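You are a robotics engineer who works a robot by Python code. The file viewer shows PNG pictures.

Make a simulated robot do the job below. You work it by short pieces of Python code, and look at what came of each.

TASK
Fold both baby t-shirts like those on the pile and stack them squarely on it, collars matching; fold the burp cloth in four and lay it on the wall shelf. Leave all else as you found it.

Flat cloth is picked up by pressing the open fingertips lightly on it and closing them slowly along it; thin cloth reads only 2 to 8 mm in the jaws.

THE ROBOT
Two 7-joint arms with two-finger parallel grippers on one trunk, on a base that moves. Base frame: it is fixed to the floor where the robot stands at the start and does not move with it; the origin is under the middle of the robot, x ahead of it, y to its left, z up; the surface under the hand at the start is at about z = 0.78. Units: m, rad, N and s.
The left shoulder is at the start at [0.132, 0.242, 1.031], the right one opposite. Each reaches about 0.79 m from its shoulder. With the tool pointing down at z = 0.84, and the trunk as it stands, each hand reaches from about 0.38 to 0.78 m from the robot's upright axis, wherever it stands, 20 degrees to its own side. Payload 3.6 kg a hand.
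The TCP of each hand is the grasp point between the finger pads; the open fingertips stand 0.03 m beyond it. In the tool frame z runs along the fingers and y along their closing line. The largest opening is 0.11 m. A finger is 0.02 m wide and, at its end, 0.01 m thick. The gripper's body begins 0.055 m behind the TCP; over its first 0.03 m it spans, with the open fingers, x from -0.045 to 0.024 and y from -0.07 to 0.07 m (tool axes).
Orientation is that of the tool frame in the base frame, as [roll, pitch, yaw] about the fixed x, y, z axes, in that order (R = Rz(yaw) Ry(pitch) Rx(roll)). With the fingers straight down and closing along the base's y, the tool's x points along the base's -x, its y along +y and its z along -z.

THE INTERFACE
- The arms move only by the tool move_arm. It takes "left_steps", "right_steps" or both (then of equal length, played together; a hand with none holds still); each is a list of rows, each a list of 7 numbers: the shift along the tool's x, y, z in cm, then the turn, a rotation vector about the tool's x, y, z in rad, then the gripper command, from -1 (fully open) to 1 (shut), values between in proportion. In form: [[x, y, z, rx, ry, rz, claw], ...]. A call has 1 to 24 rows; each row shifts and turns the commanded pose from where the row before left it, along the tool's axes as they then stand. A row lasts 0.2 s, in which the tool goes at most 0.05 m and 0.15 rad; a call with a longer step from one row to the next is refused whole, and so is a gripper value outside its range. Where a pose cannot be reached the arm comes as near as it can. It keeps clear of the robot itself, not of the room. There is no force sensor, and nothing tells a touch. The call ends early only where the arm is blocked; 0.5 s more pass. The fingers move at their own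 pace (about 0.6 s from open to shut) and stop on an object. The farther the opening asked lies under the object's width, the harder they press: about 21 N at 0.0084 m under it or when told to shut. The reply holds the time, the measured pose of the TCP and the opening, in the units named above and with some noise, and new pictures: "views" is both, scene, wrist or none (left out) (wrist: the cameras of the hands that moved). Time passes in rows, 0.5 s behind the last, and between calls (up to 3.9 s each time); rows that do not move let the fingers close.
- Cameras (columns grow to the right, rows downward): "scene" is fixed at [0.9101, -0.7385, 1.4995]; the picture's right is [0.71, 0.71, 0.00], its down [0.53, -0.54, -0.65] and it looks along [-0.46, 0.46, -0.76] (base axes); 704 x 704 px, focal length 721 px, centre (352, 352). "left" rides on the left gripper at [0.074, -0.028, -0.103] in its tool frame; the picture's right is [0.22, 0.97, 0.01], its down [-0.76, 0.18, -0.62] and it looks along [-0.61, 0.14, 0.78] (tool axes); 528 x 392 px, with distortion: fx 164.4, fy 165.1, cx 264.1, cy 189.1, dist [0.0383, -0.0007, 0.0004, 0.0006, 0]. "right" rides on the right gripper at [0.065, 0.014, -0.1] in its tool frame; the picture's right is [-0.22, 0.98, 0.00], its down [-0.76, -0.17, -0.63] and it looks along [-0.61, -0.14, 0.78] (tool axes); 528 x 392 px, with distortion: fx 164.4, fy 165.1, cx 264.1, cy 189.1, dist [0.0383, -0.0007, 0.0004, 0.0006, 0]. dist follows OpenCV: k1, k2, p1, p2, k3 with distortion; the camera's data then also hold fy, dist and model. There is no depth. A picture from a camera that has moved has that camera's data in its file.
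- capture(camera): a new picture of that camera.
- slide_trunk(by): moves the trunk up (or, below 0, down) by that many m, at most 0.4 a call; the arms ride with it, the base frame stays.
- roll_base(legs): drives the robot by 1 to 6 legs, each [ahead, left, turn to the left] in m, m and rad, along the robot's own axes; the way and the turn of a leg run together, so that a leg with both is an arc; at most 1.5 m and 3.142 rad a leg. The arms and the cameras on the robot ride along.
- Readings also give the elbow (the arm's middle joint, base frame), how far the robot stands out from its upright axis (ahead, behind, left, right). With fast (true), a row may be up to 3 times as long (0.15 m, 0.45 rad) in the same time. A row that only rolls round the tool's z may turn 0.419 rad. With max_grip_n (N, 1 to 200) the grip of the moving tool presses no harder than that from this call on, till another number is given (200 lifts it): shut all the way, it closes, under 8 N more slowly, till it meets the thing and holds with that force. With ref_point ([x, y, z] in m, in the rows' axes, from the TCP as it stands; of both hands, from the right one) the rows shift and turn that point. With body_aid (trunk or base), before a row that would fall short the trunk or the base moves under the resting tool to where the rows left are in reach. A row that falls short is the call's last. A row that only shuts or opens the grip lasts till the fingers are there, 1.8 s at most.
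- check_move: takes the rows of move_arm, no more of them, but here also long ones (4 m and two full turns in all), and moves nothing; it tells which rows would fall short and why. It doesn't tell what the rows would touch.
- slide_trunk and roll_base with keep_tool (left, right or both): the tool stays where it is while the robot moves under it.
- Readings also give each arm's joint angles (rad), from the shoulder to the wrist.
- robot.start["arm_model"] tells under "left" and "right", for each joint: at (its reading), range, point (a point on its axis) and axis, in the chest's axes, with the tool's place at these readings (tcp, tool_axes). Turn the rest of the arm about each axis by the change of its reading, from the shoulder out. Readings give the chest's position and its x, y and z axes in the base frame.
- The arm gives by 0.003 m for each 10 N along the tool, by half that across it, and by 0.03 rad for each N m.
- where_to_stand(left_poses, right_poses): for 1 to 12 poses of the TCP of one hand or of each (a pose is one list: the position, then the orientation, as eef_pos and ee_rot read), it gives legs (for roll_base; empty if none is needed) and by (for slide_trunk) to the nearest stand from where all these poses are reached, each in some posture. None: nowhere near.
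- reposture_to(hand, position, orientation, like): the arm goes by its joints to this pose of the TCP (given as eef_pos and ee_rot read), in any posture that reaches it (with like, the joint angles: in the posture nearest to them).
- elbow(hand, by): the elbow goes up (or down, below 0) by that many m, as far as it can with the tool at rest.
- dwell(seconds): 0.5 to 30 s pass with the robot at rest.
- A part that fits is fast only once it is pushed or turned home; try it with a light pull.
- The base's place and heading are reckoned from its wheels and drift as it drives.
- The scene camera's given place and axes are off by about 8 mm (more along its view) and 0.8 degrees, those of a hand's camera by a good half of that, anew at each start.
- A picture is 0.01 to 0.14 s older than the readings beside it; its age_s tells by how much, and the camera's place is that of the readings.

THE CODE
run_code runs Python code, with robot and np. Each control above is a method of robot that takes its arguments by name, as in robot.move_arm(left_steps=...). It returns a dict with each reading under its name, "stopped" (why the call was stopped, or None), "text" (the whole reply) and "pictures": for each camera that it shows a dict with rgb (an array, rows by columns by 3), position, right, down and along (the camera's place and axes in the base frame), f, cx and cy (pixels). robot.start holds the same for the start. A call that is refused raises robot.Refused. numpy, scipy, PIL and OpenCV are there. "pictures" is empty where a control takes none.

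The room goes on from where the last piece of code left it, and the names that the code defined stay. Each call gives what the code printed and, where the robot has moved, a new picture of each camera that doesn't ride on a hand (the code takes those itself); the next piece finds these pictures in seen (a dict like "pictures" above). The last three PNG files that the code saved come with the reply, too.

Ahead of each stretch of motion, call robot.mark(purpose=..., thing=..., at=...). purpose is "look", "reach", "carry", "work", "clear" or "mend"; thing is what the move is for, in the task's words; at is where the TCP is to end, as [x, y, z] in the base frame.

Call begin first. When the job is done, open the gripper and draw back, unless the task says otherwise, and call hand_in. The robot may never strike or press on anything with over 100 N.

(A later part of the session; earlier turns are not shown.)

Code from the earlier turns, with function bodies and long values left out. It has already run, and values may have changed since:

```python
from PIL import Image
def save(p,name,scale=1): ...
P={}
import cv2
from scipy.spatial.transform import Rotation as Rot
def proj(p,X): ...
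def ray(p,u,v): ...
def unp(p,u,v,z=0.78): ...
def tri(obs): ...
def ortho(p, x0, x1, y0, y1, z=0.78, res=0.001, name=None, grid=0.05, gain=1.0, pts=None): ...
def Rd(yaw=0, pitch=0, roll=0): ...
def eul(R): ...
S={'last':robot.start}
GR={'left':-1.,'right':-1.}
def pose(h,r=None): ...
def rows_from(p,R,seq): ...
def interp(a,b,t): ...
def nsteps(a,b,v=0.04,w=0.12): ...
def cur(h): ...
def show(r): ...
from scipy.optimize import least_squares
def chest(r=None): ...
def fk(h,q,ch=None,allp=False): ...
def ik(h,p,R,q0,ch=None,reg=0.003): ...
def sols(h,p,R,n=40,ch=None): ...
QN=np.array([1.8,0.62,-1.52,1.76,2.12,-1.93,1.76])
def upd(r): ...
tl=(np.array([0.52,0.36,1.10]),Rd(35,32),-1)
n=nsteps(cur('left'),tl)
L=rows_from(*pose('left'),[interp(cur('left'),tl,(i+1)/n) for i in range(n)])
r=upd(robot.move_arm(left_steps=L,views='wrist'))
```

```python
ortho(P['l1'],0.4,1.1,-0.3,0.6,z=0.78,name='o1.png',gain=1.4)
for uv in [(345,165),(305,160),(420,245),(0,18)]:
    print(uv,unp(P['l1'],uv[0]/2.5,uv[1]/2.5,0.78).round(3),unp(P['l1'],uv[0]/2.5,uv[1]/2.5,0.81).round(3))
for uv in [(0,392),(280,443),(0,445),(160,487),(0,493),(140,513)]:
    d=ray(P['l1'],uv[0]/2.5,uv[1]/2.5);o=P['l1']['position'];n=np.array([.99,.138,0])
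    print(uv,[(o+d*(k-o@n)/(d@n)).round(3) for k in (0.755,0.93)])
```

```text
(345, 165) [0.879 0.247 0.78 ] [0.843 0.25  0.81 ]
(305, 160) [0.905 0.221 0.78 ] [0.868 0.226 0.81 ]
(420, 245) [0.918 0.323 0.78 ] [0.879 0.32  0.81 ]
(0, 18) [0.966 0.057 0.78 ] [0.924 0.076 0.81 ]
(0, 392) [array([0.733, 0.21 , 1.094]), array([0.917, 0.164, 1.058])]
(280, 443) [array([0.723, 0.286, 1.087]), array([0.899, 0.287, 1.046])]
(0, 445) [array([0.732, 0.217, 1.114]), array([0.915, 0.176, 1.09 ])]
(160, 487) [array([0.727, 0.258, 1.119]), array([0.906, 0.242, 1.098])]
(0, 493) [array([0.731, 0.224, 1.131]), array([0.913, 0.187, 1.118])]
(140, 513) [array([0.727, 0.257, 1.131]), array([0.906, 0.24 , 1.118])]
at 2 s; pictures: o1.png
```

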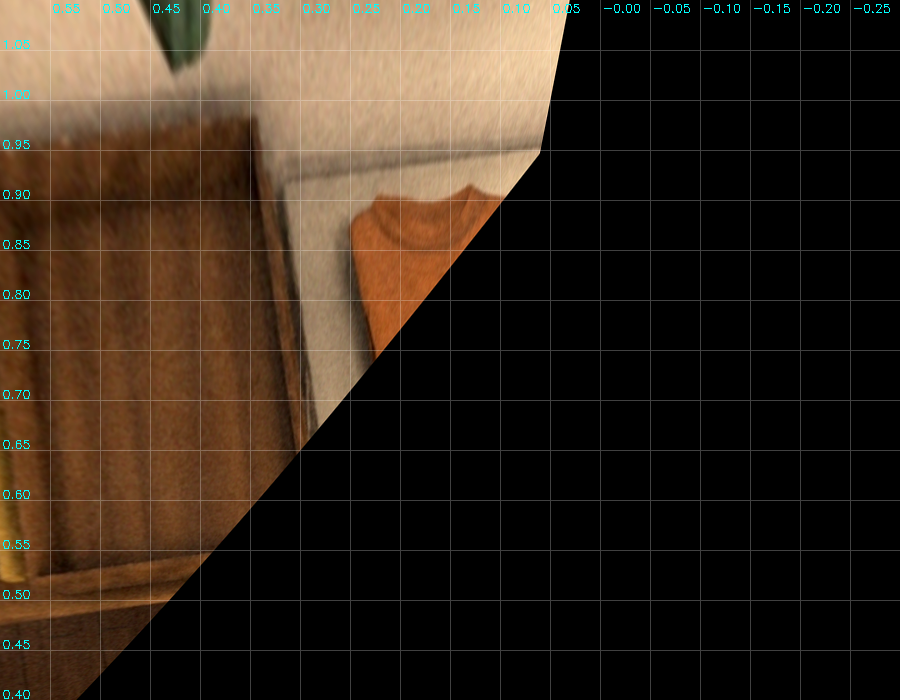

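```python
def go(left=None,right=None,v=0.045,w=0.13,check=True,views=None,nmin=1,**kw):
    T={'left':left,'right':right}; T={h:t for h,t in T.items() if t is not None}
    n=max([nsteps(cur(h),t,v,w) for h,t in T.items()]+[nmin])
    return play({h:[interp(cur(h),t,(i+1)/n) for i in range(n)] for h,t in T.items()},check=check,**kw)
def play(seqs,check=True,dry=False,**kw):
    n=len(next(iter(seqs.values())))
    rows={h:rows_from(*pose(h),s) for h,s in seqs.items()}
    if check:
        if n<=24:
            c=robot.check_move(**{h+'_steps':x for h,x in rows.items()})
            if 'every row is in reach' not in c['text'] or dry:
                print('CHECK',c['text'])
                if not dry: raise RuntimeError('not in reach')
    if dry: return
    for i in range(0,n,24):
        r=upd(robot.move_arm(**{h+'_steps':x[i:i+24] for h,x in rows.items()},**kw))
        for h,s in seqs.items(): GR[h]=s[min(i+24,n)-1][2]
        if r['stopped']: print('STOPPED',r['text']); raise RuntimeError('stopped')
    return r
def cap(c,name=None,scale=2.5,n=1):
    p=robot.capture(camera=c)['pictures'][c]
    if n>1:
        p['rgb']=np.mean([p['rgb']]+[robot.capture(camera=c)['pictures'][c]['rgb'] for i in range(n-1)],0).astype(np.uint8)
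    if name: P[name]=p; save(p,name+'.png',scale)
    return p
robot.mark(purpose='look',thing='pile of folded t-shirts',at=[0.62,0.13,0.97])
r=go(left=(np.array([0.62,0.13,0.97]),Rd(8,20),-1)); show(r)
cap('left','l2',n=4)
tp=np.array([0.52,-0.42,1.06]);tR=Rd(8,22)
q,e=ik('right',tp,tR,np.array([2.24,1.3,-1.25,2.01,2.25,-1.98,1.23]));print(q,e)
robot.mark(purpose='look',thing='far side of the t-shirts',at=tp.tolist())
try:
    r=upd(robot.reposture_to(hand='right',position=tp.tolist(),orientation=eul(tR),like=q.tolist())); show(r)
    cap('right','r2',n=4)
except robot.Refused as e: print(e)
```

```text
left [0.6205 0.1308 0.969 ] [ 3.135  0.351 -3.004] w 0.1099 elb [0.405 0.366 1.119] q [ 2.2   0.5  -1.64  1.62  2.11 -1.87  1.85]
right [ 0.4021 -0.4028  0.9206] [ 3.138e+00 -3.000e-03  3.136e+00] w 0.1099 elb [ 0.425 -0.141  0.991] q [ 1.71 -0.41  1.1   2.2   0.36  2.65  0.27]
t 5.1 stopped None base [-0.0013, -0.0022, 0.002] trunk [-0.15, 0.613] chest [0.113, 0.0002, 1.0377]
[ 2.25327551  1.30368657 -1.32562377  1.78476106  2.45015004 -2.215505
  1.15267672] 2.832291533787167e-05
left [0.6204 0.1305 0.9692] [ 3.135  0.353 -3.004] w 0.1099 elb [0.405 0.366 1.119] q [ 2.21  0.5  -1.64  1.62  2.11 -1.87  1.85]
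right [ 0.5208 -0.4204  1.0597] [ 3.14   0.384 -3.004] w 0.1099 elb [ 0.232 -0.535  1.077] q [ 2.26  1.3  -1.33  1.78  2.45 -2.22  1.15]
t 12.8 stopped None base [-0.0013, -0.0022, 0.002] trunk [-0.15, 0.613] chest [0.1135, -0.0002, 1.0363]
at 13 s; pictures: scene, l2.png, r2.png
```

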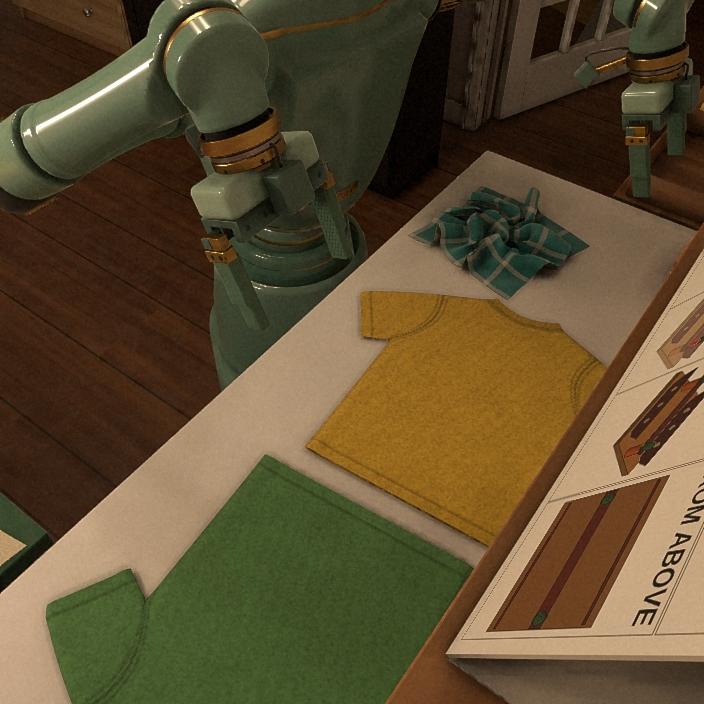

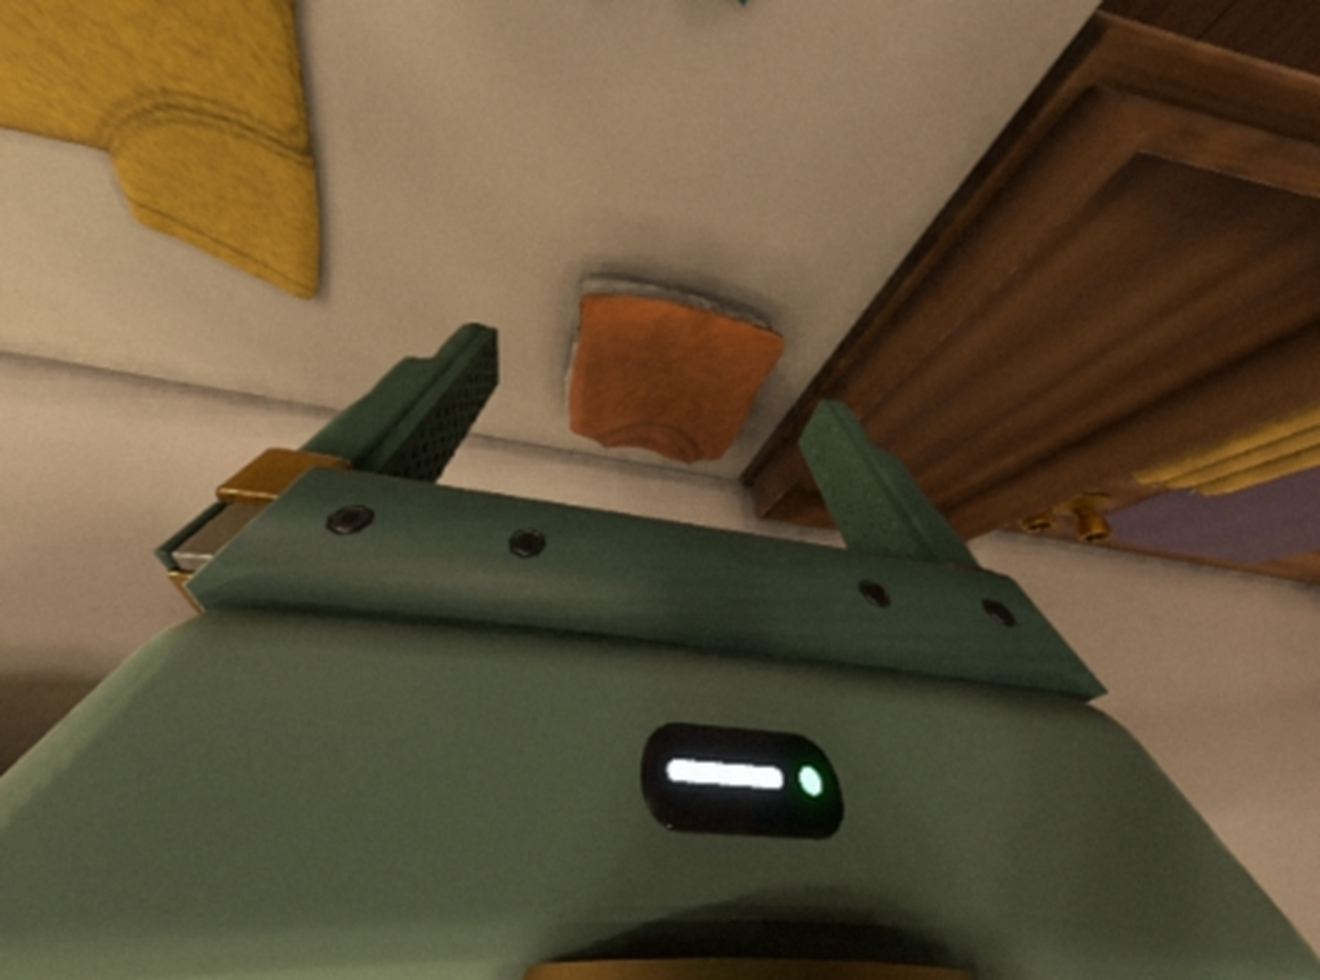

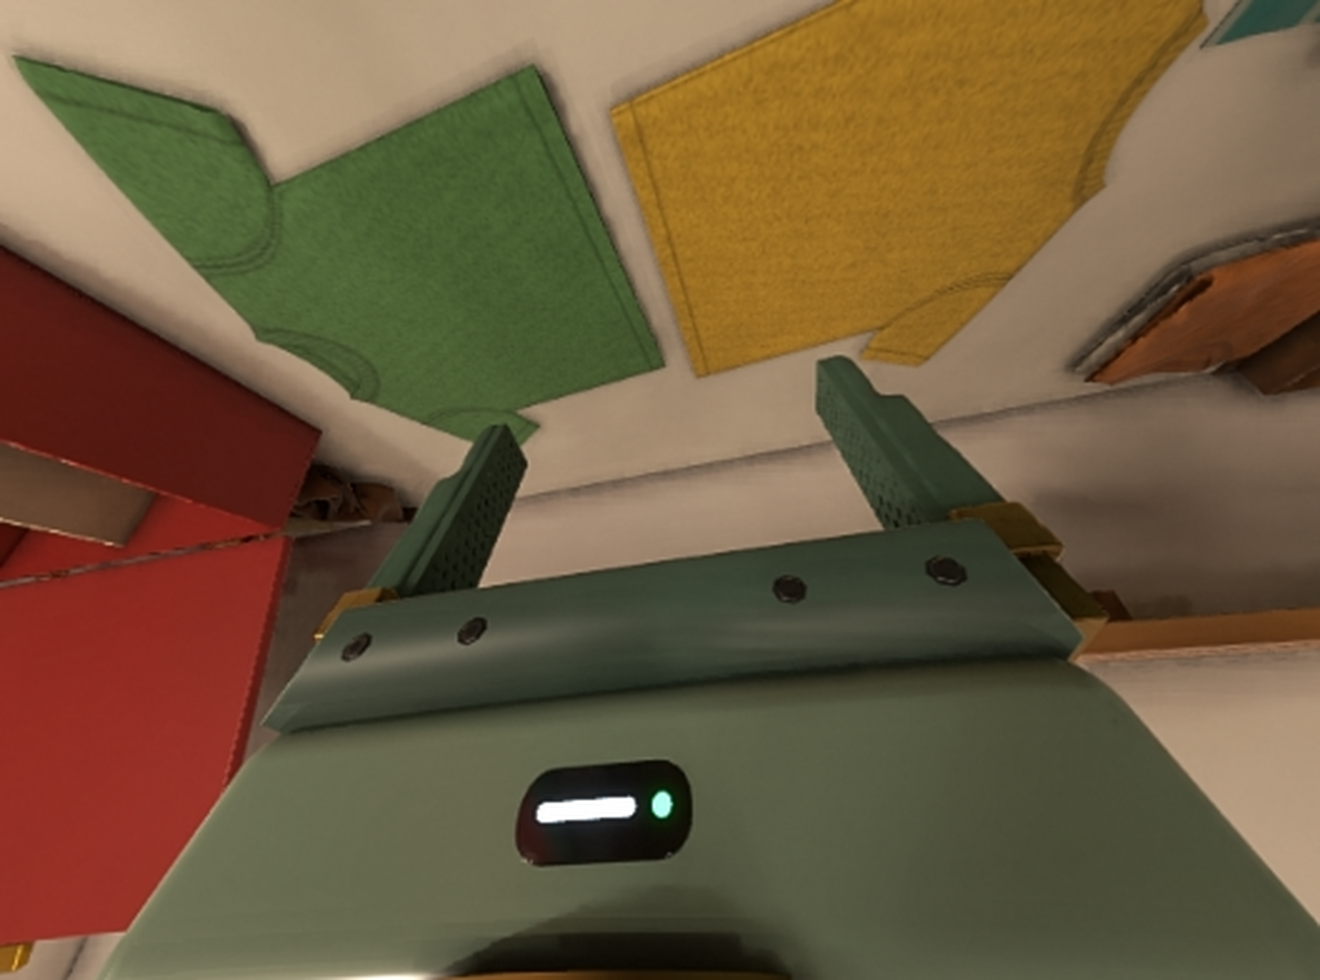

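```python
ortho(P['r2'],0.35,1.1,-1.05,0.3,z=0.78,name='o1.png',gain=1.3)
ortho(P['l2'],0.55,1.0,-0.3,0.35,z=0.805,res=0.0005,name='o2.png',gain=1.3)
im=Image.fromarray(P['l2']['rgb']).crop((210,95,330,200)).resize((1200,1050),Image.BICUBIC);im.save('c.png')
```

```text
at 13 s; pictures: o1.png, o2.png, c.png
```

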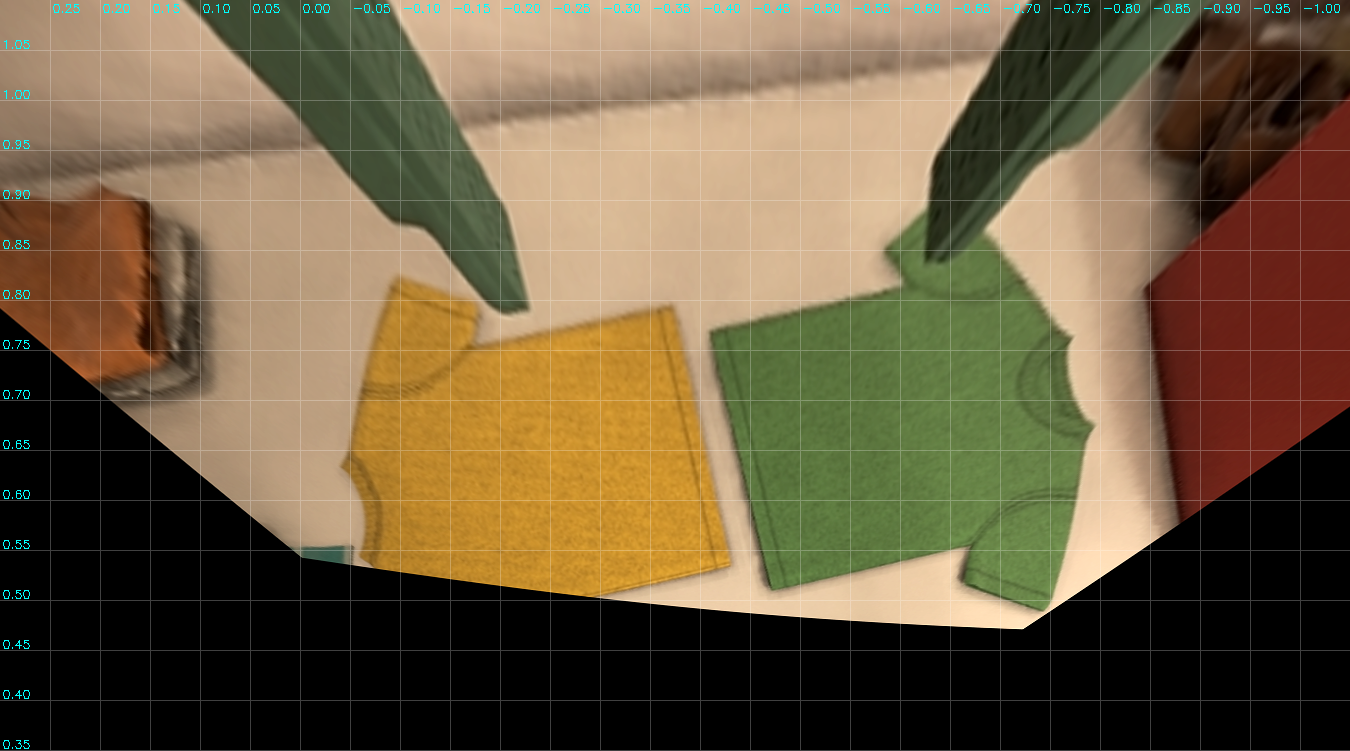

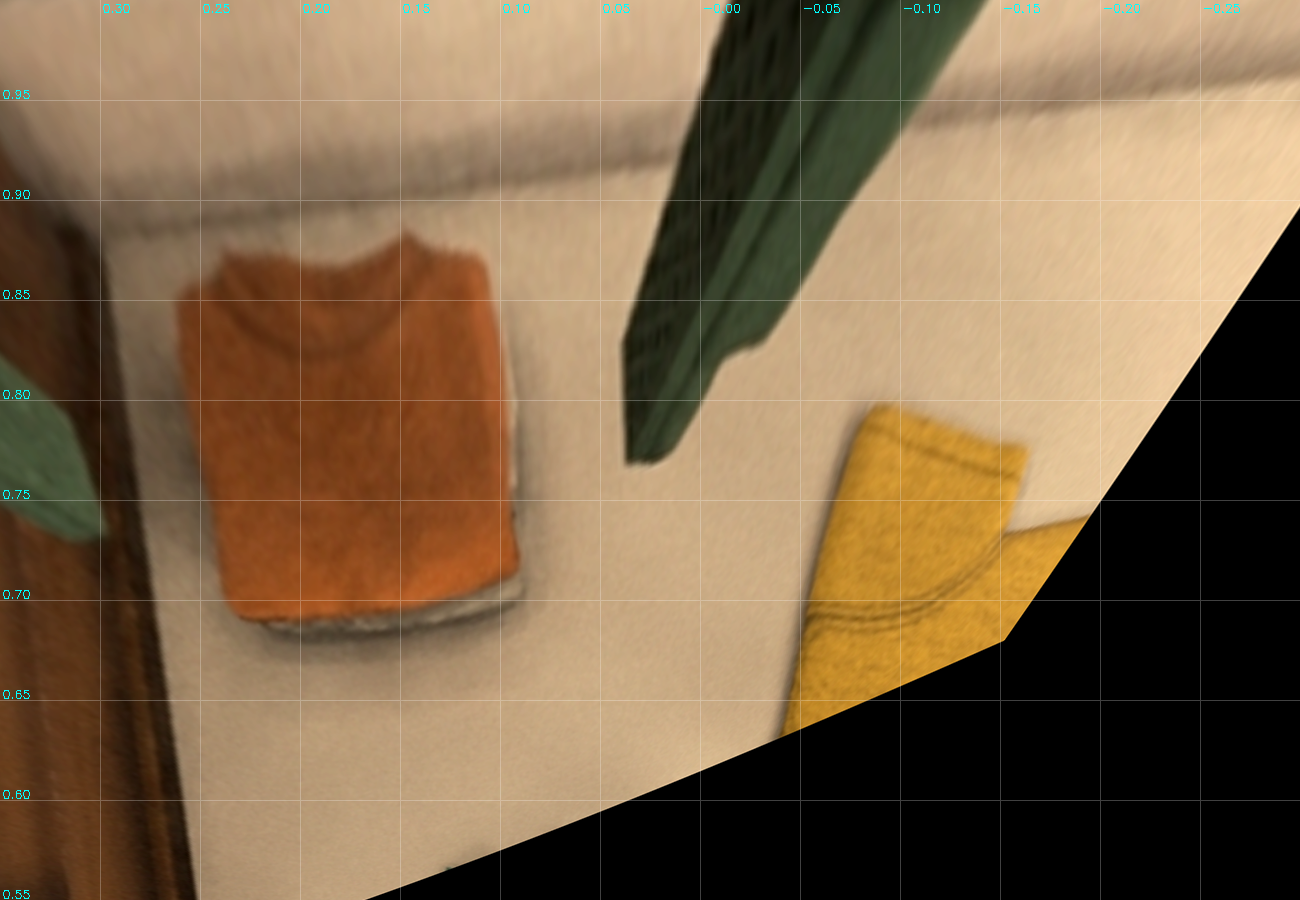

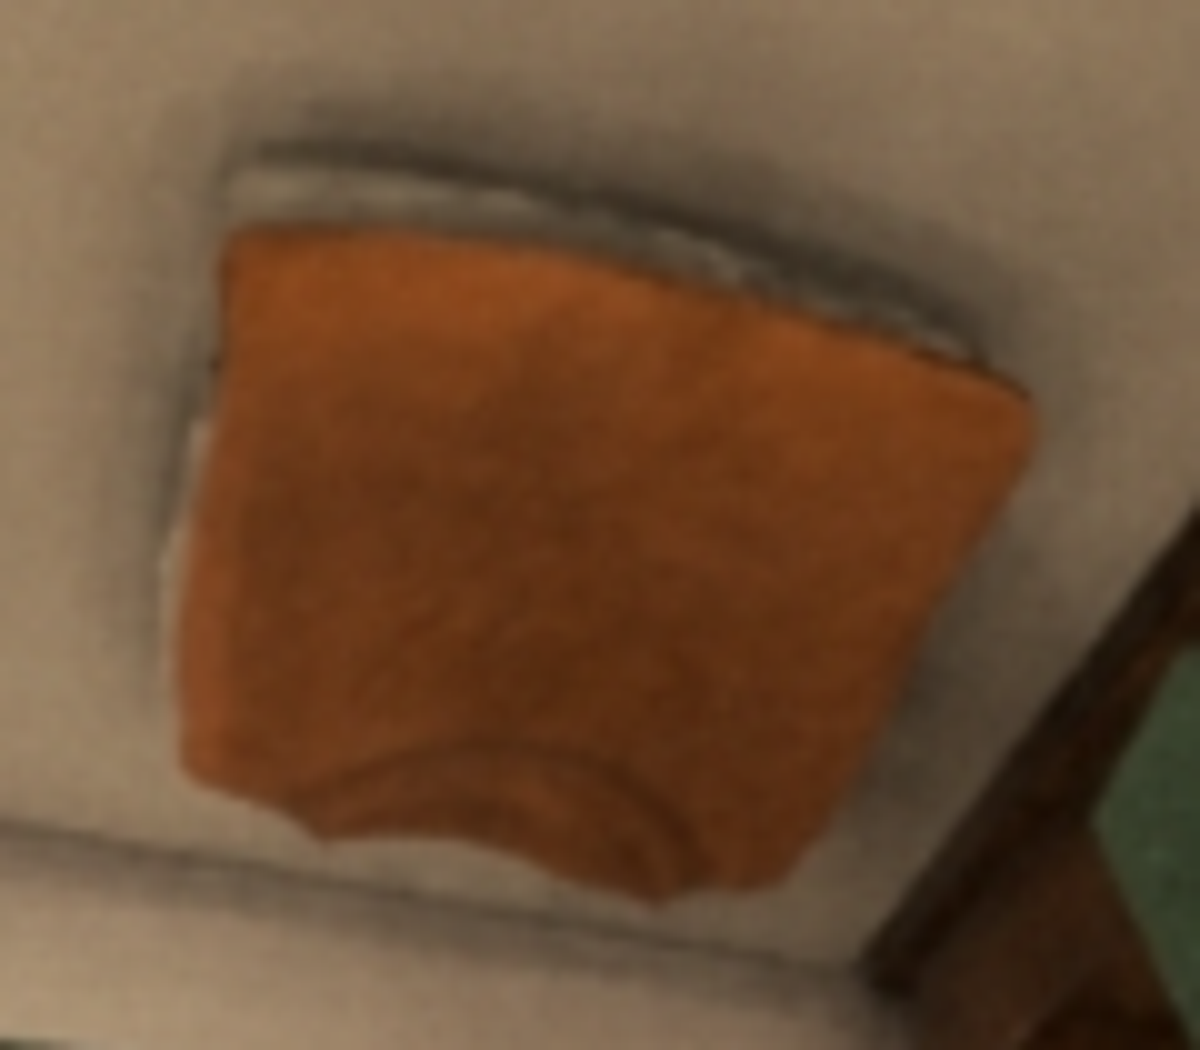

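```python
TH=np.radians(8.0); A_=np.array([np.cos(TH),np.sin(TH),0]);B_=np.array([-np.sin(TH),np.cos(TH),0])
def ab(p): return np.array([p@A_,p@B_,p[2]])
def W(a,b,z): return a*A_+b*B_+np.array([0,0,z])
sc=cap('scene',n=6);P['s1']=sc
def az(p,u,v,a):
    d=ray(p,u,v);o=p['position'];return ab(o+d*(a-o@A_)/(d@A_)).round(3)
print('r2',ab(P['r2']['position']),'l1',ab(P['l1']['position']))
Image.fromarray(P['r2']['rgb']).crop((408,220,528,290)).resize((1200,700),Image.BICUBIC).save('c.png')
for uv in [(388,703),(703,228),(545,465)]:
    print([ab(unp(sc,*uv,z)).round(3) for z in (1.12,1.14)])
im=np.array(Image.fromarray(sc['rgb']).resize((1408,1408),Image.LANCZOS))
for h in ['left','right']:
    p,R,pts=fk(h,S['last'][h+'_joint angles'],allp=True)
    for X,rad in [(pts[3],0.06),(pts[5],0.06),(p,0.005),(p+R@[0,0.055,0.03],0.003),(p+R@[0,-0.055,0.03],0.003)]:
        q=proj(sc,X);cv2.circle(im,(int(q[0]*2),int(q[1]*2)),int(2*721*rad/q[2]),(255,0,0),1)
Image.fromarray(im[:800]).save('o1.png')
# table height from shirt corners seen in two cameras
for a,b in [((613/2,893/2),(611/2.5,110/2.5)),((531/2,910/2),(535/2.5,65/2.5)),((92/2,1212/2),(14/2.5,56/2.5))]:
    print(tri([(sc,*a),(P['r2'],*b)]))
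print(tri([(P['right'],530/2,382/2),(P['r2'],611/2.5,110/2.5)]),tri([(P['right'],483/2,372/2),(P['r2'],535/2.5,65/2.5)]))
print('pile',tri([(P['l1'],305/2.5,160/2.5),(P['l2'],210+66,95+90.7)]),tri([(P['l1'],152/2.5,68/2.5),(P['l2'],210+32,95+84.2)]),tri([(P['l1'],350/2.5,166/2.5),(P['l2'],210+78,95+88.5)]))
print('pile',tri([(P['r2'],1213/2.5,274/2.5),(P['l2'],210+22.5,95+23.5)]),tri([(P['r2'],1087/2.5,378/2.5),(P['l2'],210+18.5,95+77)]))
```

```text
r2 [ 0.35246037 -0.47113809  1.1245    ] l1 [0.473049   0.22091423 1.152     ]
[array([ 0.752, -0.767,  1.12 ]), array([ 0.754, -0.771,  1.14 ])]
[array([ 0.75 , -0.316,  1.12 ]), array([ 0.753, -0.344,  1.14 ])]
[array([ 0.751, -0.597,  1.12 ]), array([ 0.753, -0.611,  1.14 ])]
(array([ 0.53544943, -0.43316009,  0.77368886]), [np.float64(0.004885279129048328), np.float64(0.004885279129048365)])
(array([ 0.51017707, -0.47551187,  0.77298008]), [np.float64(0.005106495200170531), np.float64(0.005106495200170377)])
(array([ 0.48936544, -0.75448146,  0.77124749]), [np.float64(0.0036291408458434407), np.float64(0.003629140845843553)])
(array([ 0.5385836 , -0.43092124,  0.76979068]), [np.float64(0.00203030797132227), np.float64(0.002030307971322291)]) (array([ 0.51197201, -0.47159906,  0.7750172 ]), [np.float64(0.00080914991667132), np.float64(0.0008091499166713486)])
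pile (array([0.84856515, 0.22912566, 0.82423188]), [np.float64(0.0007923033930237072), np.float64(0.0007923033930237691)]) (array([0.86965517, 0.14560626, 0.81598919]), [np.float64(0.0001876524439617531), np.float64(0.00018765244396180619)]) (array([0.83076845, 0.2541418 , 0.81916966]), [np.float64(0.0007980293893719666), np.float64(0.0007980293893721195)])
pile (array([0.70857898, 0.09140461, 0.81570656]), [np.float64(0.0007428365011197141), np.float64(0.0007428365011193961)]) (array([0.85861398, 0.10936125, 0.8091628 ]), [np.float64(0.0029787518807498506), np.float64(0.0029787518807500354)])
at 13 s; pictures: c.png, o1.png
```

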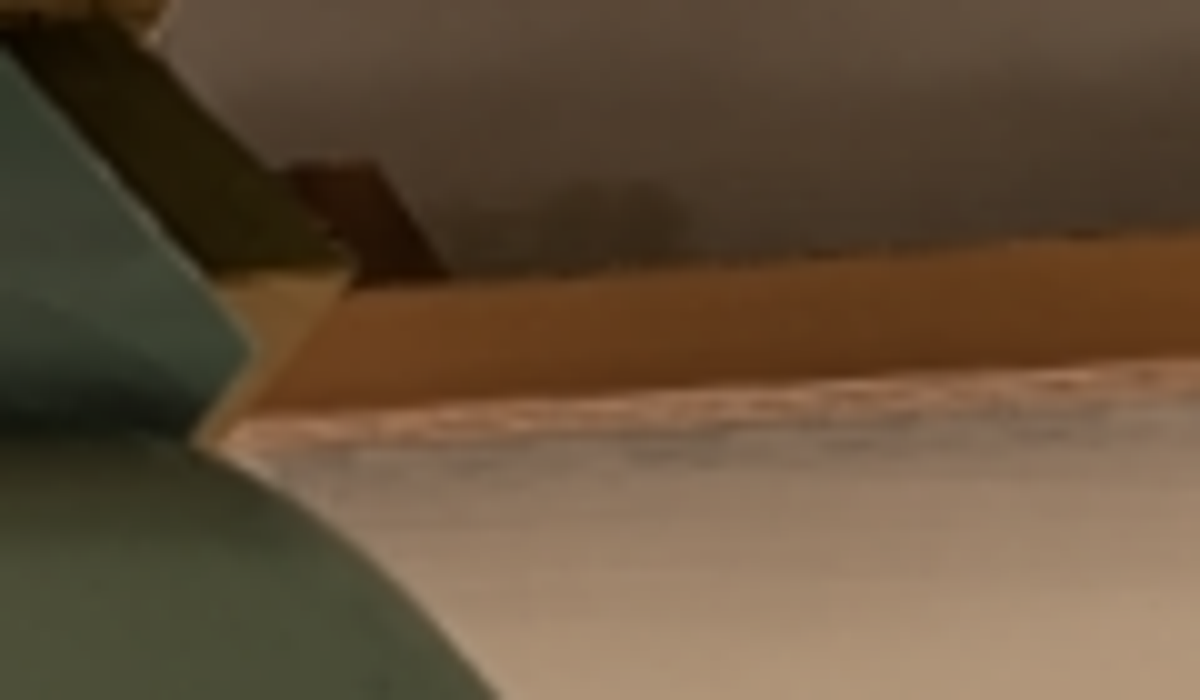

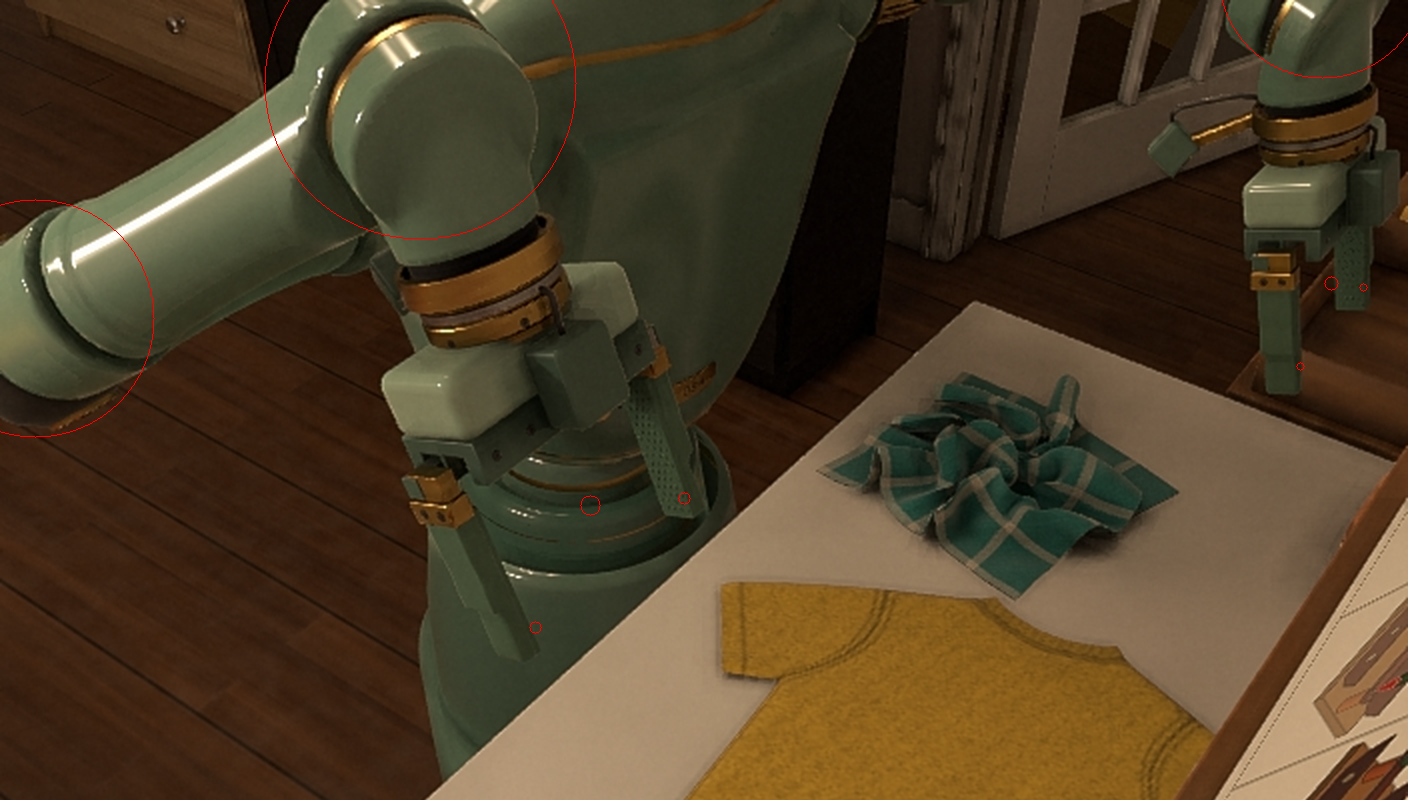

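```python
X,e=tri([(sc,52/2,1092/2),(P['right'],152/2,333/2)]);print('chair seat corner',ab(X),e)
for uv in [(408+29,220+16.3),(408+38,220+16.3),(408+44.5,220+27.5),(408+60,220+27),(408+60,220+39),(408+60,220+43)]:
    print(uv,az(P['r2'],*uv,0.752),az(P['r2'],*uv,0.95))
print('box',ab(unp(P['r2'],320/2.5,432/2.5,0.775)),ab(unp(P['r2'],0,243/2.5,0.775)),ab(unp(P['right'],90/2,437/2,0.775)))
d=ray(P['r2'],283/2.5,535/2.5);o=P['r2']['position'];c=unp(P['r2'],320/2.5,432/2.5,0.775);t=np.linalg.norm((c-o)[:2])/np.linalg.norm(d[:2]);print('box top',ab(o+t*d))
# fingertips in own pictures
ims=[]
for h,k in [('left','l2'),('right','r2')]:
    p,R=pose(h);pp=cap(h,n=4);im=np.array(Image.fromarray(pp['rgb']).resize((528*4,392*4),Image.BICUBIC))
    for sx in (-1,1):
        for y in (-.055,.055,-.065,.065):
            q=proj(pp,p+R@[sx*.01,y,.03]);cv2.circle(im,(int(q[0]*4+1.5),int(q[1]*4+1.5)),3,(255,0,0),1)
    ims.append(im[450:850,550:1550])
Image.fromarray(np.vstack(ims)).save('o1.png')
```

```text
chair seat corner [ 0.30481882 -0.78713232  0.76805211] [np.float64(0.0023174584003345477), np.float64(0.0023174584003347112)]
(437, 236.3) [ 0.752 -0.209  1.067] [ 0.95  -0.078  1.039]
(446, 236.3) [ 0.752 -0.195  1.069] [ 0.95  -0.058  1.042]
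(452.5, 247.5) [ 0.752 -0.197  1.089] [ 0.95  -0.06   1.072]
(468, 247) [ 0.752 -0.174  1.091] [ 0.95  -0.027  1.074]
(468, 259) [ 0.752 -0.186  1.109] [ 0.95  -0.044  1.102]
(468, 263) [ 0.752 -0.19   1.116] [ 0.95  -0.05   1.111]
box [ 0.6943715  -0.95997558  0.775     ] [ 0.45007388 -0.95694785  0.775     ] [ 0.37035168 -0.95442155  0.775     ]
box top [ 0.69729839 -0.9579153   0.91334083]
at 13 s; pictures: o1.png
```

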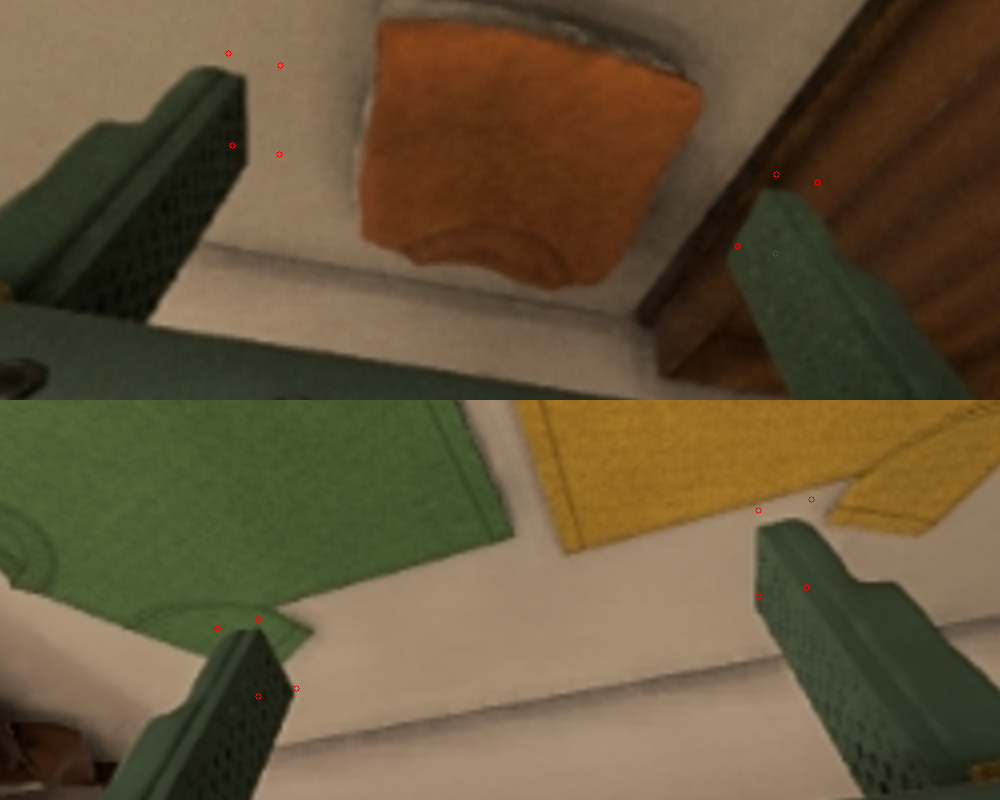

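```python
P['l0']=P['left'];P['r0']=P['right']
CAL={'scene':np.zeros(6),'left':np.zeros(6),'right':np.zeros(6)}
def corr(p,c):
    M=np.array([p['right'],p['down'],p['along']]).T
    U,_,Vt=np.linalg.svd(M);M=U@Vt
    M2=M@Rot.from_rotvec(c[:3]).as_matrix()
    q=dict(p);q['position']=p['position']+M@c[3:];q['right'],q['down'],q['along']=M2.T
    return q
camof=lambda k:{'s':'scene','l':'left','r':'right'}[k[0]]
sca={'s1':2,'l0':2,'r0':2,'l1':2.5,'l2':2.5,'r2':2.5}
OB={'Yhn':dict(s1=(613,893),r0=(530,382),r2=(611,110)),
'Ghn':dict(s1=(531,910),r0=(483,372),r2=(535,65)),
'Gst':dict(s1=(92,1212),r0=(207,404),r2=(14,56)),
'Gap':dict(s1=(293,1198),r2=(273,185)),
'Gsb':dict(s1=(261,1137),r2=(227,112)),
'Yst':dict(s1=(722,584),r0=(888,133),l0=(279,211)),
'Ysb':dict(s1=(723,677),r0=(745,265),l0=(222,264)),
'Ynn':dict(s1=(997,599),r0=(997,311),r2=(1207,18),l0=(425,368)),
'Ynf':dict(s1=(1117,647),r2=(1106,187),l0=(437,421)),
'C1':dict(s1=(1018,599),r0=(1001,321),r2=(1201,47),l0=(436,377)),
'C2':dict(s1=(817,471),l0=(456,208)),
'C3':dict(s1=(1179,492),l0=(571,408)),
'T':dict(s1=(974,302),l0=(770,208)),
'Yft':dict(r2=(920,366),l2=(316,298)),
'Yfb':dict(r2=(860,357),l2=(135,218)),
'Yfa':dict(r2=(877,330),l2=(108,150))}
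pl,Rl=pose('left');pr,Rr_=pose('right')
FO=[('l2',pl+Rl@[.01,-.055,.03],((245+550)/4,(76+450)/4)),('l2',pl+Rl@[-.01,-.055,.03],((247+550)/4,(162+450)/4)),
('l2',pl+Rl@[.01,.055,.03],((762+550)/4,(190+450)/4)),('l2',pl+Rl@[-.01,.055,.03],((729+550)/4,(257+450)/4)),
('r2',pr+Rr_@[.01,-.055,.03],((260+550)/4,(229+450)/4)),('r2',pr+Rr_@[-.01,-.055,.03],((294+550)/4,(297+450)/4)),
('r2',pr+Rr_@[.01,.055,.03],((757+550)/4,(128+450)/4)),('r2',pr+Rr_@[-.01,.055,.03],((756+550)/4,(206+450)/4))]
p0r,R0r=pose('right',robot.start);p0l,R0l=pose('left',robot.start)
FS=[(pr+Rr_@[-.01,-.055,.03],(540,652)),(pr+Rr_@[-.01,.055,.03],(697,517)),(pr+Rr_@[.01,.055,.03],(666,513)),
(pl+Rl@[-.01,.055,.03],(1367,309)),(pl+Rl@[.01,.055,.03],(1337,306)),(pl+Rl@[-.01,-.065,.03],(1297,394)),
(p0r+R0r@[-.01,-.055,.03],(420,685)),(p0r+R0r@[-.01,.055,.03],(574,587)),(p0l+R0l@[-.01,.055,.03],(963,176)),(p0l+R0l@[-.01,-.065,.03],(852,235))]
names=list(OB)
X0=np.array([unp(P[list(OB[n])[0]],*(np.array(list(OB[n].values())[0])/sca[list(OB[n])[0]]),0.777)[:2] for n in names])
def res(x):
    C={'scene':x[:6],'left':x[6:12],'right':x[12:18]};z=x[18];XY=x[19:].reshape(-1,2);o=[]
    cp={k:corr(P[k],C[camof(k)]) for k in sca}
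    for n,xy in zip(names,XY):
        for k,uv in OB[n].items():
            o+=list((proj(cp[k],[*xy,z])[:2]-np.array(uv)/sca[k])/(1.5 if k=='s1' else 1.0))
    for k,X,uv in FO:o+=list((proj(cp[k],X)[:2]-uv)/1.0)
    for X,uv in FS:o+=list((proj(cp['s1'],X)[:2]-np.array(uv)/2)/3.5)
    o+=list(x[:3]/.012)+list(x[3:6]/.008)+list(x[6:9]/.007)+list(x[9:12]/.004)+list(x[12:15]/.007)+list(x[15:18]/.004)
    return np.array(o)
s=least_squares(res,np.r_[np.zeros(18),.777,X0.ravel()],loss='soft_l1')
print(s.x[:18].reshape(3,6).round(4),s.x[18]);print(s.fun.round(1))
CAL={'scene':s.x[:6],'left':s.x[6:12],'right':s.x[12:18]};ZT=s.x[18]
PT={n:np.array([*xy,ZT]) for n,xy in zip(names,s.x[19:].reshape(-1,2))}
for n in PT:print(n,ab(PT[n]).round(4))
```

```text
[[ 0.0084  0.004  -0.0077  0.0021 -0.0004 -0.0016]
 [ 0.012   0.014  -0.0001  0.0023 -0.0024  0.0059]
 [-0.0054  0.0009 -0.0091 -0.0001 -0.0032 -0.0017]] 0.7776627945364638
[-0.4  0.5  0.7  1.7  0.  -0.6  0.4  0.4 -0.2  0.6  0.1 -0.6  0.1 -0.2
  0.5  1.3 -0.3 -0.  -0.2  0.1  0.3 -0.2  0.5  0.3 -0.2 -0.2  0.7  0.2
 -0.9 -0.3  2.8 -0.8  0.3 -0.7 -1.4  0.3  1.8 -1.5 -1.6 -0.3  0.6 -0.3
 -0.6  0.8  0.6 -1.1  0.1  0.4 -0.5 -0.6  1.3 -0.3 -0.7  0.3  1.9  0.7
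 -0.2  0.3 -0.7 -0.7  0.8 -0.4 -0.4 -0.2 -0.3  0.   0.1  0.5 -0.2 -0.6
 -0.1  0.2  1.2 -0.6 -1.   1.9  0.   0.1  0.  -0.   2.1 -0.4 -0.8  1.1
  0.2 -0.8  0.   0.9  0.4 -0.6 -1.2  1.1  0.1 -0.4  0.8 -0.5 -0.3 -0.5
 -0.3  0.9  0.3 -1.1 -0.7 -0.4 -0.5 -0.3  0.3 -0.   0.3  0.3  0.6  0.1
  0.4 -0.3 -0.8  0.2 -0.  -0.   0.1  0.6  0.7  0.3 -0.6  0.3 -0.1 -0.2
  1.7  2.  -0.   0.6 -0.6  1.5 -0.8  0.1 -1.3 -0.  -0.8 -0.4]
Yhn [ 0.469  -0.5005  0.7777]
Ghn [ 0.4391 -0.5382  0.7777]
Gst [ 0.3817 -0.8093  0.7777]
Gap [ 0.4574 -0.7432  0.7777]
Gsb [ 0.4202 -0.7304  0.7777]
Yst [ 0.3634 -0.2454  0.7777]
Ysb [ 0.4161 -0.3165  0.7777]
Ynn [ 0.5241 -0.1396  0.7777]
Ynf [ 0.6178 -0.13    0.7777]
C1 [ 0.5385 -0.1307  0.7777]
C2 [ 0.3457 -0.0967  0.7777]
C3 [0.58   0.0502 0.7777]
T [0.3227 0.1818 0.7777]
Yft [ 0.8001 -0.204   0.7777]
Yfb [ 0.7624 -0.2847  0.7777]
Yfa [ 0.7231 -0.2695  0.7777]
at 13 s; pictures: none, as the robot has not moved
```

```python
def cp(k): return corr(P[k],CAL[camof(k)])
print('Yhf',ab(unp(cp('r2'),697/2.5,377/2.5,ZT)),'Ghf',ab(unp(cp('r2'),665/2.5,366/2.5,ZT)))
def base_to(a,b,hd=8.0,**kw):
    x,y,h=S['last']['robot x, y, heading'];t=W(a,b,0)[:2]-[x,y];dh=np.radians(hd)-h
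    m=h+dh/2;loc=np.array([[np.cos(m),np.sin(m)],[-np.sin(m),np.cos(m)]])@t
    r=upd(robot.roll_base(legs=[[float(loc[0]),float(loc[1]),float(dh)]],**kw))
    x,y,h=r['robot x, y, heading'];print('base',ab(np.array([x,y,0])).round(4),np.degrees(h),r['stopped']);return r
robot.mark(purpose='reach',thing='yellow t-shirt',at=W(0.62,-0.22,0.97).tolist())
r=base_to(0.0,-0.35,keep_tool='right');show(r);print(r['text'])
```

```text
Yhf [ 0.73631114 -0.47843906  0.77766279] Ghf [ 0.70662952 -0.51243731  0.77766279]
base [ 0.0039 -0.3464  0.    ] 7.792226013779197 None
left [ 0.6473 -0.1279  0.9695] [ 3.135  0.353 -2.87 ] w 0.1099 elb [0.403 0.077 1.119] q [ 2.21  0.5  -1.64  1.62  2.11 -1.87  1.85]
right [ 0.5209 -0.4176  1.0592] [ 3.138  0.382 -3.011] w 0.1099 elb [ 0.445 -0.712  1.178] q [ 2.49  0.7  -1.48  2.13  2.53 -2.06  2.15]
t 20.4 stopped None base [0.0521, -0.3425, 0.136] trunk [-0.15, 0.613] chest [0.1619, -0.3246, 1.036]
t: 20.4
left_eef_pos: [0.6473, -0.1279, 0.9695]
left_ee_rot: [3.135, 0.353, -2.87]
left_grip_width: 0.1099
left_joint angles: [2.21, 0.501, -1.637, 1.621, 2.114, -1.869, 1.85]
left_elbow: [0.4032, 0.0768, 1.119]
right_eef_pos: [0.5209, -0.4176, 1.0592]
right_ee_rot: [3.138, 0.382, -3.011]
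right_grip_width: 0.1099
right_joint angles: [2.492, 0.702, -1.48, 2.133, 2.532, -2.059, 2.149]
right_elbow: [0.4451, -0.7121, 1.1782]
trunk travel left (down, up): [-0.15, 0.613]
robot x, y, heading: [0.0521, -0.3425, 0.136]
stands out: [0.64, 0.28, 0.43, 0.48]
chest position: [0.1619, -0.3246, 1.036]
chest axes: [[0.9411, 0.1263, -0.3136], [-0.1331, 0.9911, -0.0003], [0.3108, 0.042, 0.9495]]
at 20 s; pictures: scene
```

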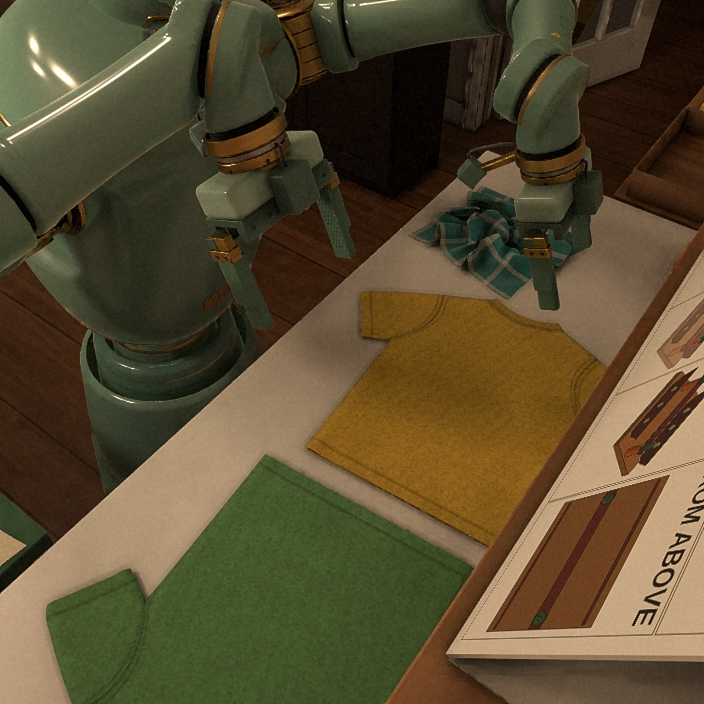

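```python
class Fr:
    def __init__(s,o,u,sg=1):
        s.o=np.array([o[0],o[1],0.]);s.u=np.array([u[0],u[1],0.]);s.u/=np.linalg.norm(s.u);s.v=np.array([s.u[1],-s.u[0],0.])*sg
        s.yaw=np.degrees(np.arctan2(s.v[1],s.v[0]))
    def __call__(s,u,v,z): return s.o+u*s.u+v*s.v+np.array([0,0,z])
    def inv(s,p): return np.array([(p-s.o)@s.u,(p-s.o)@s.v,p[2]])
hn=PT['Yhn'];hf=W(0.7363,-0.4784,ZT);nk=(PT['Ynn']+PT['Ynf'])/2
FY=Fr((hn+hf)/2,nk-(hn+hf)/2);print(FY.yaw)
for n in PT:
    if n[0]=='Y':print(n,FY.inv(PT[n]).round(3))
G=lambda w:1-2*w/0.11
def Rl(F,side,lean=0,leanu=0):
    # closing along F.v; lean>0: fingers point towards +v; leanu>0: fingers point towards +u ; side=+1 camera on the -u side
    return Rot.from_rotvec(F.v*np.radians(leanu)*np.sign(np.cross(F.v,[0,0,-1])@F.u)).as_matrix()@Rot.from_rotvec(F.u*np.radians(lean)*np.sign(np.cross(F.u,[0,0,-1])@F.v)).as_matrix()@Rd(F.yaw+90*side)
def tip(p,R,g): return (np.asarray(p)-0.03*R[:,2],R,g)
tL=tip(FY(0.255,-0.185,ZT+0.035),Rl(FY,-1),G(0.035));tR=tip(FY(0.015,-0.1125,ZT+0.035),Rl(FY,1),G(0.025))
robot.mark(purpose='reach',thing='yellow t-shirt, near sleeve and hem corner',at=tL[0].tolist())
r=go(tL,tR,w=0.14);show(r)
cap('left','l3',n=3,scale=2);cap('right','r3',n=3,scale=2);
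```

```text
13.111005794456881
Yhn [ 0.001 -0.134  0.778]
Yst [ 0.264 -0.217  0.778]
Ysb [ 0.189 -0.17   0.778]
Ynn [ 0.355 -0.047  0.778]
Ynf [0.357 0.047 0.778]
Yft [0.267 0.222 0.778]
Yfb [0.19  0.177 0.778]
Yfa [0.208 0.14  0.778]
left [ 0.4269 -0.1948  0.8432] [-3.140e+00 -2.000e-03  1.798e+00] w 0.0351 elb [0.407 0.094 1.026] q [ 1.87  0.56 -1.54  2.3   2.21 -1.95  0.9 ]
right [ 0.5516 -0.4118  0.8431] [ 3.140e+00 -2.000e-03 -1.344e+00] w 0.0251 elb [ 0.493 -0.688  0.972] q [ 1.64  0.63 -1.26  2.01  2.27 -2.26  0.48]
t 23.9 stopped None base [0.0521, -0.3425, 0.136] trunk [-0.15, 0.613] chest [0.1619, -0.3248, 1.0363]
at 24 s; pictures: scene, l3.png, r3.png
```

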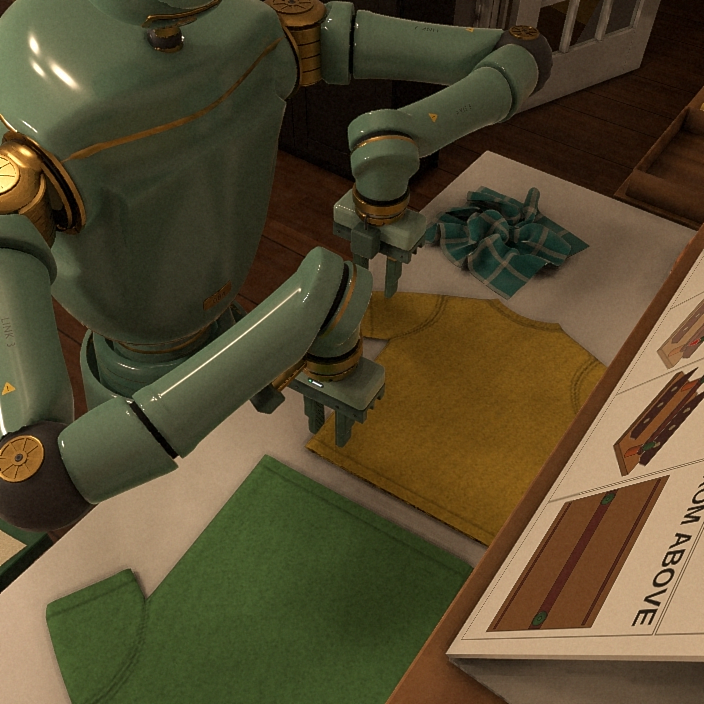

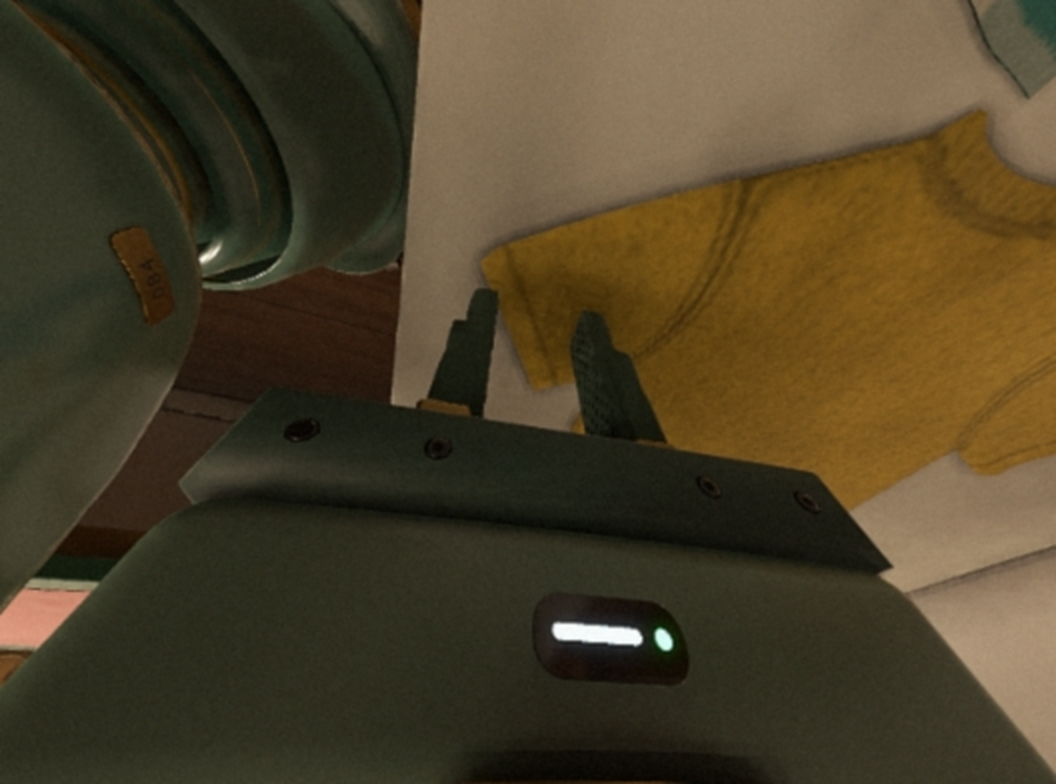

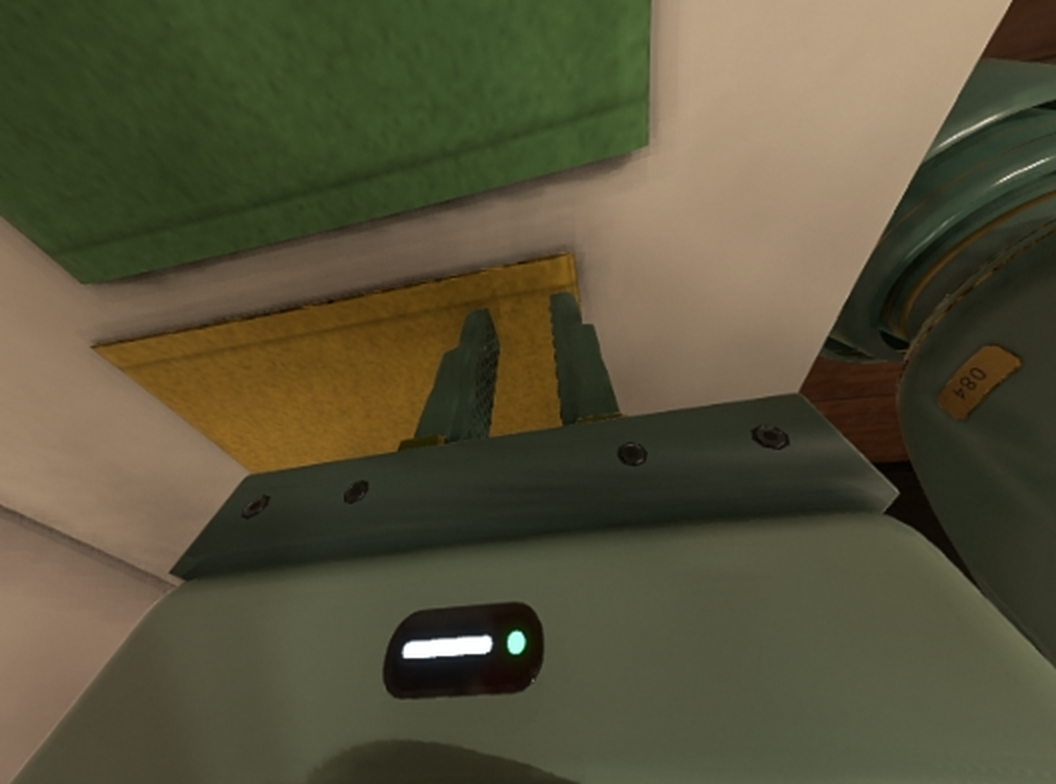

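```python
def mk(k,pts,sc_=2,z=None,F=None):
    for n,uv in pts.items():
        X=unp(cp(k),uv[0]/sc_,uv[1]/sc_,ZT if z is None else z);print(k,n,(F.inv(X) if F else ab(X)).round(4))
mk('l3',dict(st=(481,261),sb=(532,390),nn=(986,110),sh=(742,181),ft=(975,475)),F=FY)
mk('r3',dict(hn=(573,251),hf=(91,347),ghn=(649,146),ghf=(83,284)),F=FY)
for k,uvs in [('l3',[(481,261),(532,390),(986,110)]),('r3',[(573,251),(91,347),(649,146)])]:
    pass
print(tri([(cp('r3'),573/2,251/2),(cp('r2'),611/2.5,110/2.5)]),tri([(cp('l3'),481/2,261/2),(cp('l0'),279/2,211/2)]))
```

```text
l3 st [ 0.2631 -0.2147  0.7777]
l3 sb [ 0.1878 -0.1704  0.7777]
l3 nn [ 0.3583 -0.0379  0.7777]
l3 sh [ 0.3211 -0.1105  0.7777]
l3 ft [0.1825 0.182  0.7777]
r3 hn [ 0.0019 -0.1397  0.7777]
r3 hf [-0.0022  0.1342  0.7777]
r3 ghn [-0.0314 -0.1745  0.7777]
r3 ghf [-0.0326  0.1003  0.7777]
(array([ 0.53065055, -0.43172242,  0.78600357]), [np.float64(0.0019149075840137661), np.float64(0.0019149075840137989)]) (array([ 0.39508546, -0.19238865,  0.78370897]), [np.float64(0.0015068105877233476), np.float64(0.0015068105877233157)])
at 24 s; pictures: none, as the robot has not moved
```

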